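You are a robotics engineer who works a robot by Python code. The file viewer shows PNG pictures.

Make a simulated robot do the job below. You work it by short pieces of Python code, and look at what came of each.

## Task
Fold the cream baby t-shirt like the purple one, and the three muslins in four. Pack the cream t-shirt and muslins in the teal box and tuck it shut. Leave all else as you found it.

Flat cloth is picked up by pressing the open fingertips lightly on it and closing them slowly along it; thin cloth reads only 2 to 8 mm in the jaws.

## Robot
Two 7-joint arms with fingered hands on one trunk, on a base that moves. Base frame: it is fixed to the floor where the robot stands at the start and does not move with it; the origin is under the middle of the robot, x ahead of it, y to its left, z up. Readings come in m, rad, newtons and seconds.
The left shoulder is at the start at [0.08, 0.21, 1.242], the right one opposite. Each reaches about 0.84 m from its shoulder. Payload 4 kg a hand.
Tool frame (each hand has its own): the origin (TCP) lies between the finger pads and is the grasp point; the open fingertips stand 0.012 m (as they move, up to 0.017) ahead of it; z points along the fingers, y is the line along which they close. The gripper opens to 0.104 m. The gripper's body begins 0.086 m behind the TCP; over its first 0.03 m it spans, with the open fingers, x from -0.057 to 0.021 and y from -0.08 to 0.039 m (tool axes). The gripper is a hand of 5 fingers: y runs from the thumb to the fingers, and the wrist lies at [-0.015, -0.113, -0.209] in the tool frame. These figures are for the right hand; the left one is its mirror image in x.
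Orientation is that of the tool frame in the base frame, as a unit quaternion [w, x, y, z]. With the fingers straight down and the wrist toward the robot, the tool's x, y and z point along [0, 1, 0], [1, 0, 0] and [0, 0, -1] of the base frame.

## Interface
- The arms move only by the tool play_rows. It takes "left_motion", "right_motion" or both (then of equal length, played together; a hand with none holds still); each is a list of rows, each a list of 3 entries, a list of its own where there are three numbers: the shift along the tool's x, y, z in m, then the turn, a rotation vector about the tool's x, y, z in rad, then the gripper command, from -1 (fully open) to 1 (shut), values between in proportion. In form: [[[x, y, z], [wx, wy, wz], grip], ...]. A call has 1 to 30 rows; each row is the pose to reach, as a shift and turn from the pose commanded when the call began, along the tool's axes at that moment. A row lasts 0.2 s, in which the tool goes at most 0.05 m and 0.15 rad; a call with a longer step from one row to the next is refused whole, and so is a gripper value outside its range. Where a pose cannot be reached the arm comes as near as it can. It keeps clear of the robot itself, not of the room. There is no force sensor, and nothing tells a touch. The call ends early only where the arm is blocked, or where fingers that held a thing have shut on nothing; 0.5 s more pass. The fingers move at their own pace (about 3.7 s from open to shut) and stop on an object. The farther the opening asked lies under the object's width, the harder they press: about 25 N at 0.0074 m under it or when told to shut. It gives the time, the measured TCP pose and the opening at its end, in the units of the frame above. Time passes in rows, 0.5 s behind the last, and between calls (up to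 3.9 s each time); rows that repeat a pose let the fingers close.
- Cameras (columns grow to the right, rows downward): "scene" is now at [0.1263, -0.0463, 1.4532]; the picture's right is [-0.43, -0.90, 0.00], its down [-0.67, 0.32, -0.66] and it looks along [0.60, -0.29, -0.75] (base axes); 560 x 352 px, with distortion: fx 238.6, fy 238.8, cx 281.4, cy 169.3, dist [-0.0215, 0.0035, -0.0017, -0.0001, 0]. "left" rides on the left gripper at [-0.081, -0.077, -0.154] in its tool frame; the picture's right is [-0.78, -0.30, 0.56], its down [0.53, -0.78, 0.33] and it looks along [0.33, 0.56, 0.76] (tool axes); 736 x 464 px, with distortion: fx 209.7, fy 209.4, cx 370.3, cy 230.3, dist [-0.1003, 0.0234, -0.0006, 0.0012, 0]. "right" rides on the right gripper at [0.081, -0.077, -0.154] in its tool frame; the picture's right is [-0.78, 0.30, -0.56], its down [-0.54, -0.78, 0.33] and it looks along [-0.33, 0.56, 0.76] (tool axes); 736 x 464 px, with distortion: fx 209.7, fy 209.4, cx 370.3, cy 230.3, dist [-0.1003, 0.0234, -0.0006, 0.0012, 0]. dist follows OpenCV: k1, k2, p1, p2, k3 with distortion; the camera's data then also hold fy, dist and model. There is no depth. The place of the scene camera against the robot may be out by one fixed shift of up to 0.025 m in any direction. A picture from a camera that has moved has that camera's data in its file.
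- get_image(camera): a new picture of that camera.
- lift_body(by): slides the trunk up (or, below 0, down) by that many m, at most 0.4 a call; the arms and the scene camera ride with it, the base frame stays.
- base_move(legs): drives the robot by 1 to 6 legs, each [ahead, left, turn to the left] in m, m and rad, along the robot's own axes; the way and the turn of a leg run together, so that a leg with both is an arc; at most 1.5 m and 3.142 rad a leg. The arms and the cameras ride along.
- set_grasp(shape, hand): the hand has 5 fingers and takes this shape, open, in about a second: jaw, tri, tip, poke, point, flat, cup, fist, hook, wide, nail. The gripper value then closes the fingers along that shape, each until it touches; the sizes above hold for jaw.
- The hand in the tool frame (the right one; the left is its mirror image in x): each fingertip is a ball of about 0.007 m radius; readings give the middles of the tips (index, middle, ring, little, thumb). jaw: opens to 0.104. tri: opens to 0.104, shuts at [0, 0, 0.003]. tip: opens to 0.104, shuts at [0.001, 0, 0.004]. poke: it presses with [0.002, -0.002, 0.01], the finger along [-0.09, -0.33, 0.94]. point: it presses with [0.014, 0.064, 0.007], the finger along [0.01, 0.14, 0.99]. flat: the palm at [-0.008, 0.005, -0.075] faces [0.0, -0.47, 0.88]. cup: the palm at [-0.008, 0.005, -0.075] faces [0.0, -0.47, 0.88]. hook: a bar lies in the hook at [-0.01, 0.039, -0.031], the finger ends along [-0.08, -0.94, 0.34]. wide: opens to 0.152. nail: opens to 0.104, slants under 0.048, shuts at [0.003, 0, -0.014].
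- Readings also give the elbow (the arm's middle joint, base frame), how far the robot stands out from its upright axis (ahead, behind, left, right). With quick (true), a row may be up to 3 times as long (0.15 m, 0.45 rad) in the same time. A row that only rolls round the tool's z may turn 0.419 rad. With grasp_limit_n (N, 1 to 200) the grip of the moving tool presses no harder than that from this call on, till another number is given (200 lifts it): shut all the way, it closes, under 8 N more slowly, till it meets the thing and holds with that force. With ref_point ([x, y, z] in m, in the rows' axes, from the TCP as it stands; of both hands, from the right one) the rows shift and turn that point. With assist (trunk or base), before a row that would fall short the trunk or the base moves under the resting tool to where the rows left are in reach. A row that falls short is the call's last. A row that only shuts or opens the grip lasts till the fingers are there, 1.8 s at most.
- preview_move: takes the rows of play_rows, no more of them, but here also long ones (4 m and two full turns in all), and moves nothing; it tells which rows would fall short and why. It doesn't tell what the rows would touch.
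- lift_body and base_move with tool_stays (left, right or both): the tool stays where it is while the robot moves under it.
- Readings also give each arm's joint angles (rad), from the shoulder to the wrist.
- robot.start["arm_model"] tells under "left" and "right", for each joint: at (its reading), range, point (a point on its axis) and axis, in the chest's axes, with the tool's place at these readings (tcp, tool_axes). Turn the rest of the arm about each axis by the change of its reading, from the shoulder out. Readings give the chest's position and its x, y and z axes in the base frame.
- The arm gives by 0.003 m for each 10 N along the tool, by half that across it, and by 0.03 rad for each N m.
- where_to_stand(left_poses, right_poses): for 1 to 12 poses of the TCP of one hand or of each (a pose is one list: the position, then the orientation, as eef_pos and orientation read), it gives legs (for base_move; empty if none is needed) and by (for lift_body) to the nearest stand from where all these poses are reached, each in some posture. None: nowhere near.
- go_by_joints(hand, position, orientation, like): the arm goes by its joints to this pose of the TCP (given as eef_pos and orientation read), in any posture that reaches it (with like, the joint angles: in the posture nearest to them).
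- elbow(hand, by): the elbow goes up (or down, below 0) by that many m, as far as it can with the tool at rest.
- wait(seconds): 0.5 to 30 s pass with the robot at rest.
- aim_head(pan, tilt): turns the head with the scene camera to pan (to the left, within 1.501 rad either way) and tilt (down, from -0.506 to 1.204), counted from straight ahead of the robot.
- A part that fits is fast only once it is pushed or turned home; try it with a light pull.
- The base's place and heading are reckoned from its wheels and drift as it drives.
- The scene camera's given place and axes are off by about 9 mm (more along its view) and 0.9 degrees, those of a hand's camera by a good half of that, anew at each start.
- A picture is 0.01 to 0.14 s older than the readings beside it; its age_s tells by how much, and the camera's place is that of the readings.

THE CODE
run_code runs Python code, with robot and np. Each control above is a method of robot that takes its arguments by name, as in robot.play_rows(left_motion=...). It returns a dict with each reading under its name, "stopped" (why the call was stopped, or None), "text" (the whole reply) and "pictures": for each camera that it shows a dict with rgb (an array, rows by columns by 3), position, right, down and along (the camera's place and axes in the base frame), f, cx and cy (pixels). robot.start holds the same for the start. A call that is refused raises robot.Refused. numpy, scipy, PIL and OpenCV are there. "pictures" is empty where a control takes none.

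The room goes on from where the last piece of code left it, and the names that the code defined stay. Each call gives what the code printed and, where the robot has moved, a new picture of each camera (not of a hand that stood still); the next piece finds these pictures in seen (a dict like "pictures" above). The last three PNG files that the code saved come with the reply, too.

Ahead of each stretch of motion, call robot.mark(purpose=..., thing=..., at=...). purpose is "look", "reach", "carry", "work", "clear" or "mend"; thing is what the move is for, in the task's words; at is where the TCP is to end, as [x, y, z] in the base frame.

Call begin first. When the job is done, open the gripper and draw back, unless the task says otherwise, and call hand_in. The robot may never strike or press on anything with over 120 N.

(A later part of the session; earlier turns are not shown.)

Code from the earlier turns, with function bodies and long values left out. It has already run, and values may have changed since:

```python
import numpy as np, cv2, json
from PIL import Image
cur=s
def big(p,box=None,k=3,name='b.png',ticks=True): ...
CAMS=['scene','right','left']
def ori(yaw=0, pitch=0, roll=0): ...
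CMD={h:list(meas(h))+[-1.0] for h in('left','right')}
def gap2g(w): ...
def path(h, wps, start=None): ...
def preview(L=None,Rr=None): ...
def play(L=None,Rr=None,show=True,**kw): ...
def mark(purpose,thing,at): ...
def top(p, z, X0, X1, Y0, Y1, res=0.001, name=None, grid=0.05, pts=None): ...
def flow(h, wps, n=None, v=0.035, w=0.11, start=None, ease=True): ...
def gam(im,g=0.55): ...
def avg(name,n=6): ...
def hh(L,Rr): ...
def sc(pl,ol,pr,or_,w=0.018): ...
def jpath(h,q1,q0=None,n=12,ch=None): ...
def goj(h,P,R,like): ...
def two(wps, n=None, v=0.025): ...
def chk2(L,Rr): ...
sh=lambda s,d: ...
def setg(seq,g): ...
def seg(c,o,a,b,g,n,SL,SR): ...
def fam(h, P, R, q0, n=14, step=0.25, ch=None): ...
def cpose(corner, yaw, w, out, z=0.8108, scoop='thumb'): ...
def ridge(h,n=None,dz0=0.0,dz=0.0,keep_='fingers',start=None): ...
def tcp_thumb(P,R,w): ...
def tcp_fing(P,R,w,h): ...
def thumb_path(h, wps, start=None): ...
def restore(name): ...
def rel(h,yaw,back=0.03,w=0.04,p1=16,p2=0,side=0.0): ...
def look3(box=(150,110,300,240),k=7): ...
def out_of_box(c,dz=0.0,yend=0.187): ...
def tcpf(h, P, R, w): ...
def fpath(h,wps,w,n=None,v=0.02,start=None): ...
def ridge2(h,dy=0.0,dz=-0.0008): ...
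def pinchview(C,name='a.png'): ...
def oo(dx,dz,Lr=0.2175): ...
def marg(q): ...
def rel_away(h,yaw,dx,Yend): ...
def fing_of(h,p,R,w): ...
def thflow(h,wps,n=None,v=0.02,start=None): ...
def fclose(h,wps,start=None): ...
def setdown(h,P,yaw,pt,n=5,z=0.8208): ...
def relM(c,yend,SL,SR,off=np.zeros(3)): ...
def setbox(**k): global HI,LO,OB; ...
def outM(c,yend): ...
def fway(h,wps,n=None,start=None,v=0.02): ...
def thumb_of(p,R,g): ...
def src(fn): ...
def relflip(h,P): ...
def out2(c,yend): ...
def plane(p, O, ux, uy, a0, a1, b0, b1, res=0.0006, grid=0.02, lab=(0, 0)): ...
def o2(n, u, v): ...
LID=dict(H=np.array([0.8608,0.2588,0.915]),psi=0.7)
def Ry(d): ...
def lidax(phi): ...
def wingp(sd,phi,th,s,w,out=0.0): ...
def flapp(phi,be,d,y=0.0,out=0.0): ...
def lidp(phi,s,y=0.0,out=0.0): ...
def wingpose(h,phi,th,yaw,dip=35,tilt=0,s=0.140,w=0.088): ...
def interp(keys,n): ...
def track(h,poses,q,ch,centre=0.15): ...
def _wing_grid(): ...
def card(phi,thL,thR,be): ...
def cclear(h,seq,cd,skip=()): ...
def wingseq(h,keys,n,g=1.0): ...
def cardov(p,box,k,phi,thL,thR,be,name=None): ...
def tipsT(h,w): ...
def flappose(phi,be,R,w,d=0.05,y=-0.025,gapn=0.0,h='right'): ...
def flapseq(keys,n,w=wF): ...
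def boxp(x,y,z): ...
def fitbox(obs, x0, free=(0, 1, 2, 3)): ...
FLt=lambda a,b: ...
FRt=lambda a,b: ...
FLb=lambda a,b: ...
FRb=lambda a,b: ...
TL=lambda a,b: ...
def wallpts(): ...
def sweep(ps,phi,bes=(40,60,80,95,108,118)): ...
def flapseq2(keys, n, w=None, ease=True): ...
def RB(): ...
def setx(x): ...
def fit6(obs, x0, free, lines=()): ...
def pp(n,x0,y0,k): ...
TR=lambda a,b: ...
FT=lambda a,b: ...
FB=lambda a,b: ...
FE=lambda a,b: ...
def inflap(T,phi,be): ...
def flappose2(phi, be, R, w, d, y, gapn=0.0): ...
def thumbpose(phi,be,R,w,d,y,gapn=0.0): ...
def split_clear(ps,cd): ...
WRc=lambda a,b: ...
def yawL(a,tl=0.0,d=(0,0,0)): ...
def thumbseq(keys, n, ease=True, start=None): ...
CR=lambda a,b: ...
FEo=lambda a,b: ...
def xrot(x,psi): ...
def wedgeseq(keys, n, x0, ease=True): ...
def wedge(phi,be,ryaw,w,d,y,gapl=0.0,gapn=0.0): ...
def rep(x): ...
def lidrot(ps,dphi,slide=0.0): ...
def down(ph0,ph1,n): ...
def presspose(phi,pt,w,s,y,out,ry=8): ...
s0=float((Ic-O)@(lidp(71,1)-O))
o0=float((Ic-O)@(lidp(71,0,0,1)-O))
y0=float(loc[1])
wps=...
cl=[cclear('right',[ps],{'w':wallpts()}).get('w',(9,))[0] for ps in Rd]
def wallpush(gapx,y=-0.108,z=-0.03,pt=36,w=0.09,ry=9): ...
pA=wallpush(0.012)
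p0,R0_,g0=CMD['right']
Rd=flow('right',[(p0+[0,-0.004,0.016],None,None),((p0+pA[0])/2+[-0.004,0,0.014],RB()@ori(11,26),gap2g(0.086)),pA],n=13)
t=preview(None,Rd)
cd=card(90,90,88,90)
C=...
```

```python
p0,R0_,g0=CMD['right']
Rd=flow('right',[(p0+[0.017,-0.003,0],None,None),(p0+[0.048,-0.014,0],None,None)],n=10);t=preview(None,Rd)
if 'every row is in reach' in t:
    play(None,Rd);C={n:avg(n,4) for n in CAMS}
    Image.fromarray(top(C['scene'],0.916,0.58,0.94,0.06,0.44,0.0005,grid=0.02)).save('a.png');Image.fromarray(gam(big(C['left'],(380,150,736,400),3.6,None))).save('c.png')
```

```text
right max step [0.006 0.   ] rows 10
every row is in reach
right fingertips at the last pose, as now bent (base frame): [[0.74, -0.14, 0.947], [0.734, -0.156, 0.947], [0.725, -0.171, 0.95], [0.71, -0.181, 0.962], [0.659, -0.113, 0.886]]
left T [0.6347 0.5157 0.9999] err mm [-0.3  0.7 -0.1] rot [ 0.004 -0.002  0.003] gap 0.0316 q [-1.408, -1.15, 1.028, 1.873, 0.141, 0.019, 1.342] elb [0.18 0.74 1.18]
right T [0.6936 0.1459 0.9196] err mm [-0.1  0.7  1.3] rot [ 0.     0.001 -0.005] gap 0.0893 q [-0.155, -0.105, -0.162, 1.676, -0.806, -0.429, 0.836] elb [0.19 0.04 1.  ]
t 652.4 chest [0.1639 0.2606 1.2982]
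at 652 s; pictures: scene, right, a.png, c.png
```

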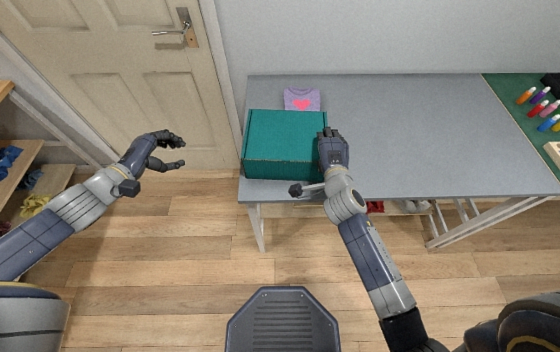

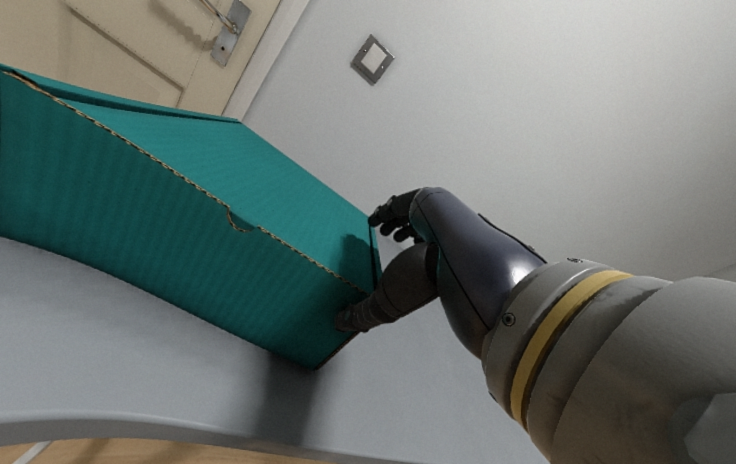

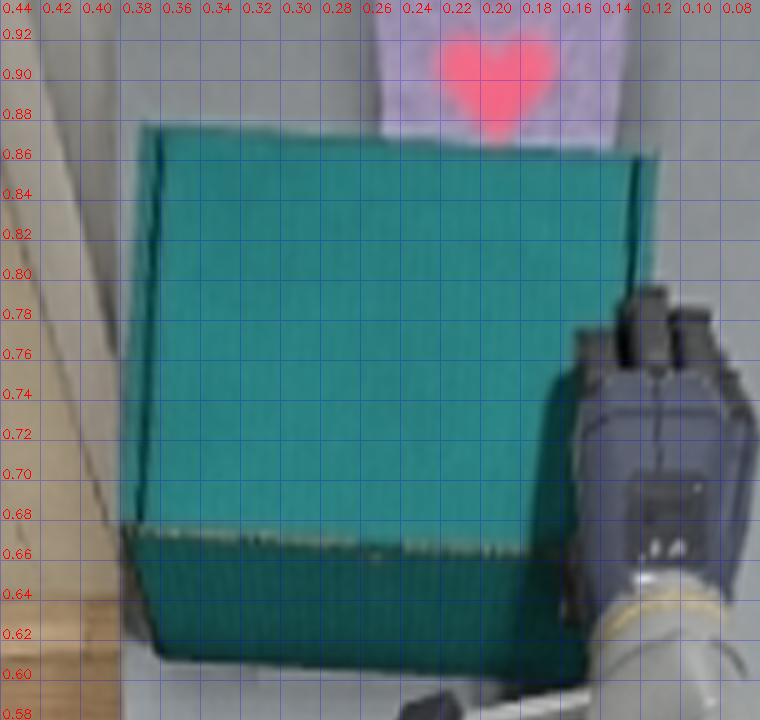

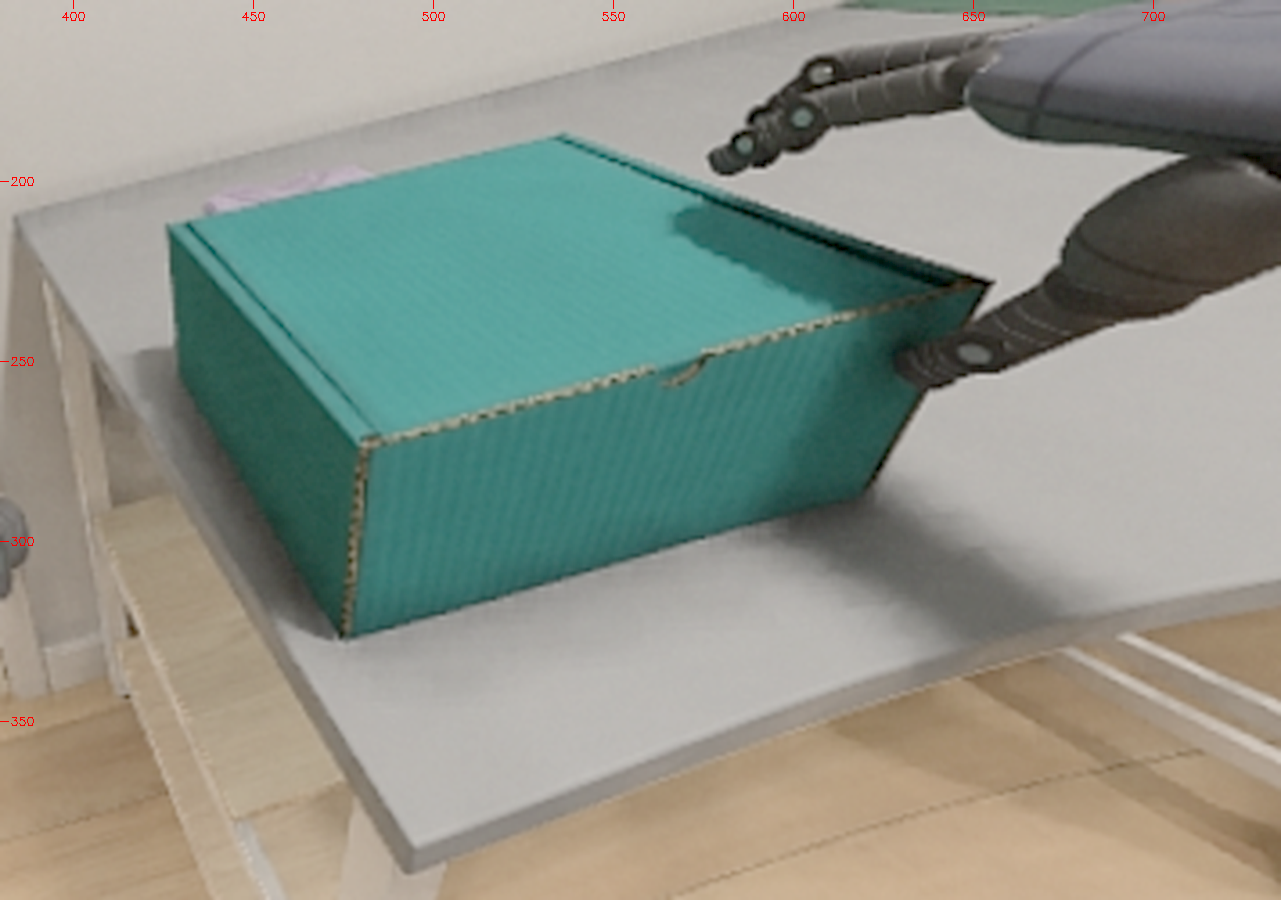

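```python
p0,R0_,g0=CMD['right']
Rd=flow('right',[(p0+[-0.03,-0.008,0.012],None,None),(np.array([0.615,0.055,1.03]),ori(12,30),-1.0)],n=11)
Ld=path('left',[(None,None,-1.0,11)])
t=preview(Ld,Rd)
if 'every row is in reach' in t:
    mark('clear','teal box',Rd[-1][0]);play(Ld,Rd);C={n:avg(n,4) for n in CAMS}
    Image.fromarray(gam(big(C['scene'],(200,60,400,220),6,None))).save('a.png');Image.fromarray(gam(big(C['left'],(380,150,736,400),3.2,None))).save('c.png');Image.fromarray(gam(big(C['right'],(60,90,400,380),3.2,None))).save('b.png')
```

```text
left max step [0 0] rows 11
right max step [0.019 0.033] rows 11
every row is in reach
left fingertips at the last pose, as now bent (base frame): [[0.8, 0.224, 1.011], [0.808, 0.236, 1.002], [0.816, 0.251, 0.997], [0.822, 0.269, 1.0], [0.765, 0.24, 0.987]]
right fingertips at the last pose, as now bent (base frame): [[0.637, -0.185, 1.054], [0.634, -0.202, 1.054], [0.629, -0.218, 1.057], [0.618, -0.231, 1.07], [0.547, -0.175, 1.002]]
left T [0.635  0.5154 0.9998] err mm [ 0.   0.4 -0.2] rot [ 0.004 -0.002  0.003] gap 0.1029 q [-1.41, -1.148, 1.03, 1.871, 0.141, 0.019, 1.342] elb [0.18 0.74 1.18]
right T [0.6153 0.0554 1.0313] err mm [0.3 0.4 1.3] rot [ 0.001  0.005 -0.002] gap 0.0986 q [-0.52, -0.26, 0.695, 2.211, 0.539, -0.883, -0.349] elb [0.16 0.02 1.01]
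t 655.6 chest [0.1637 0.2603 1.2982]
at 656 s; pictures: scene, right, left, a.png, c.png, b.png
```

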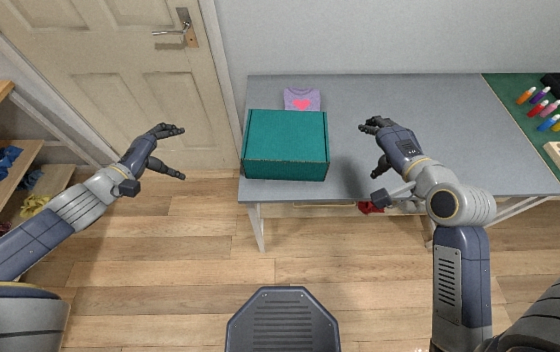

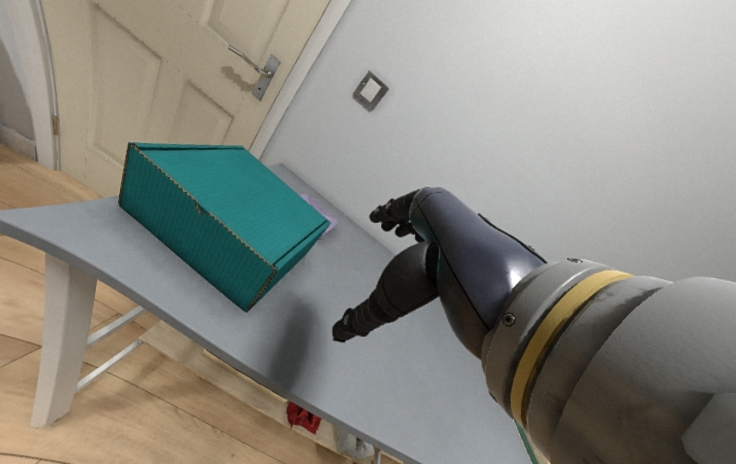

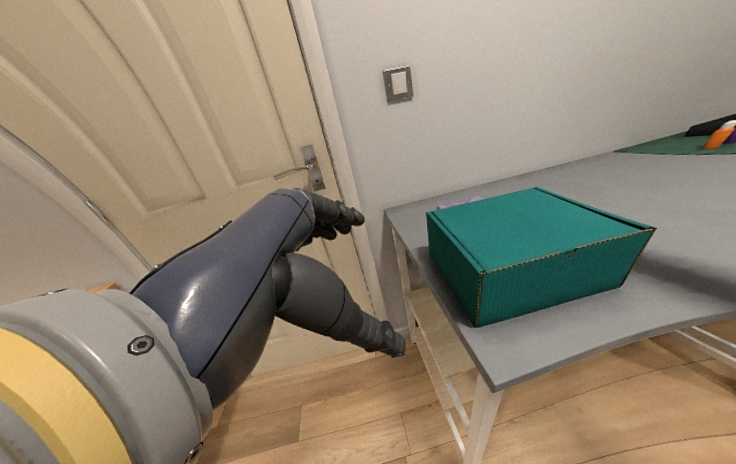

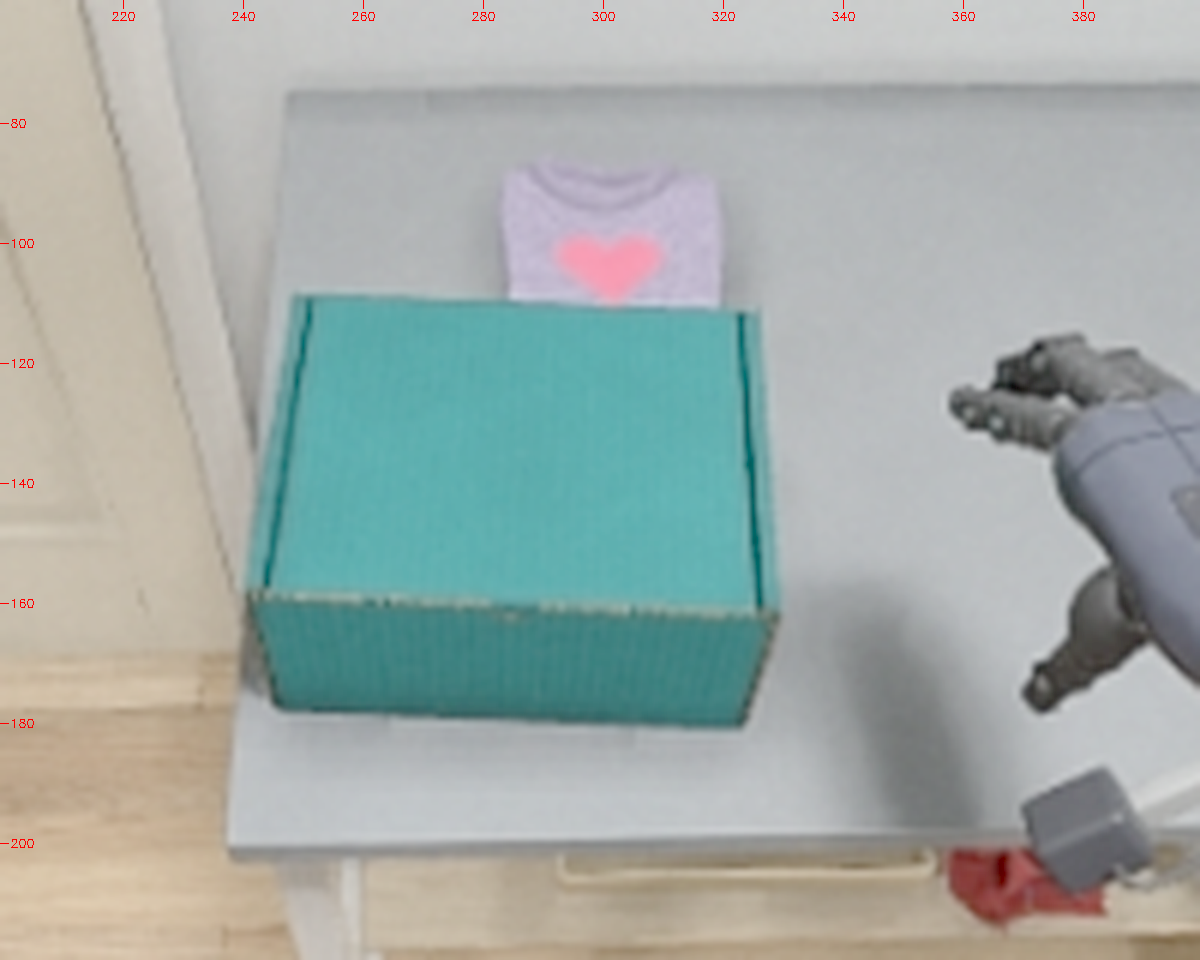

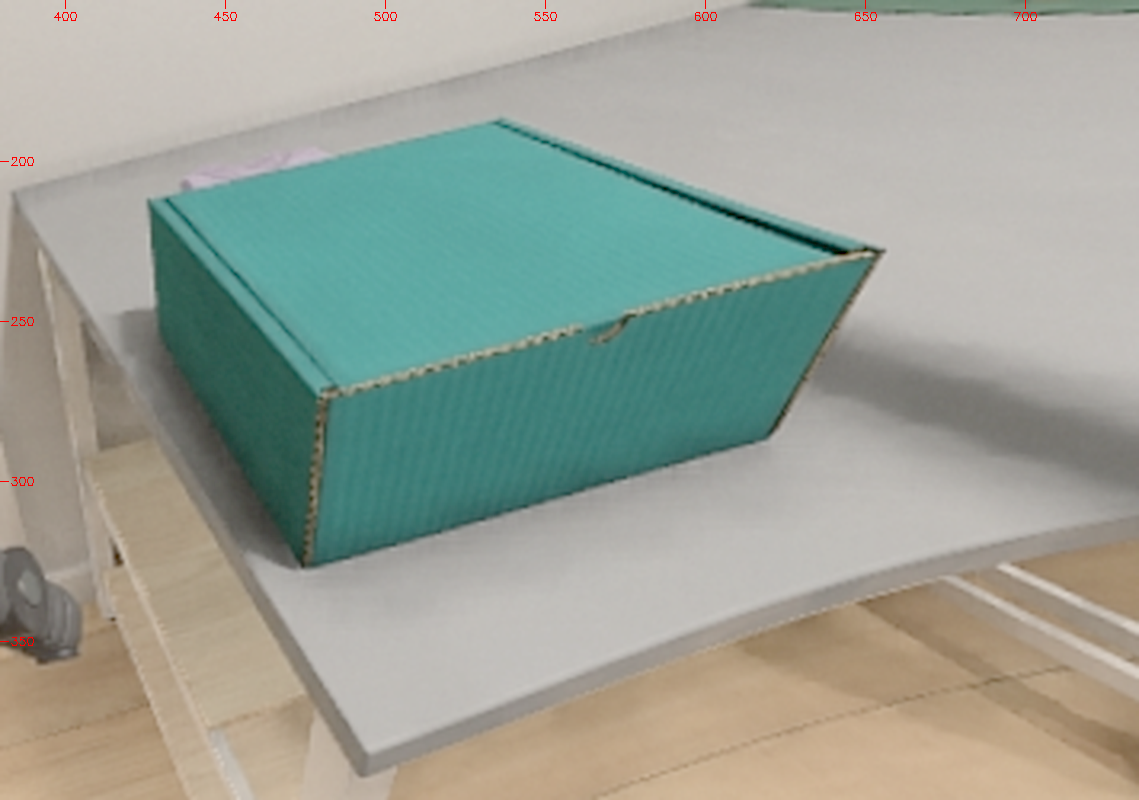

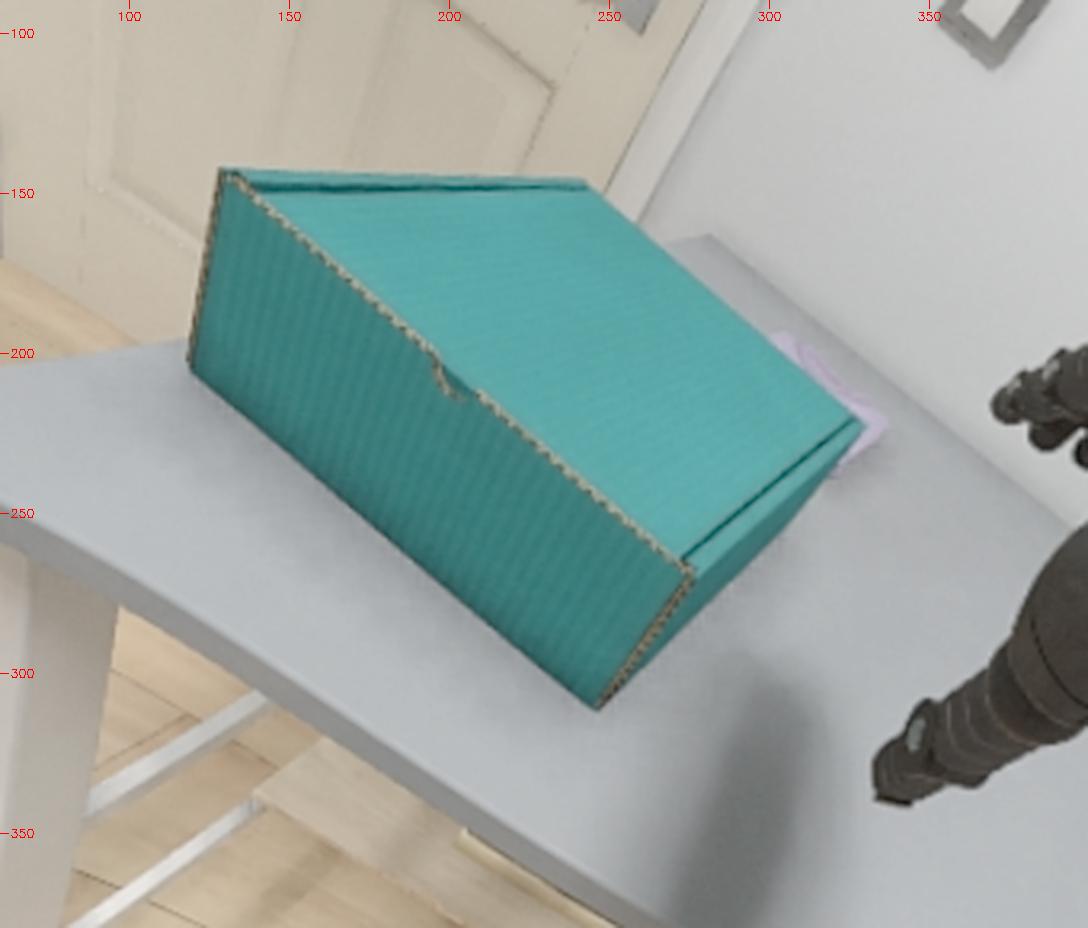

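Request:
hand_in()

```text
Handed in.
```

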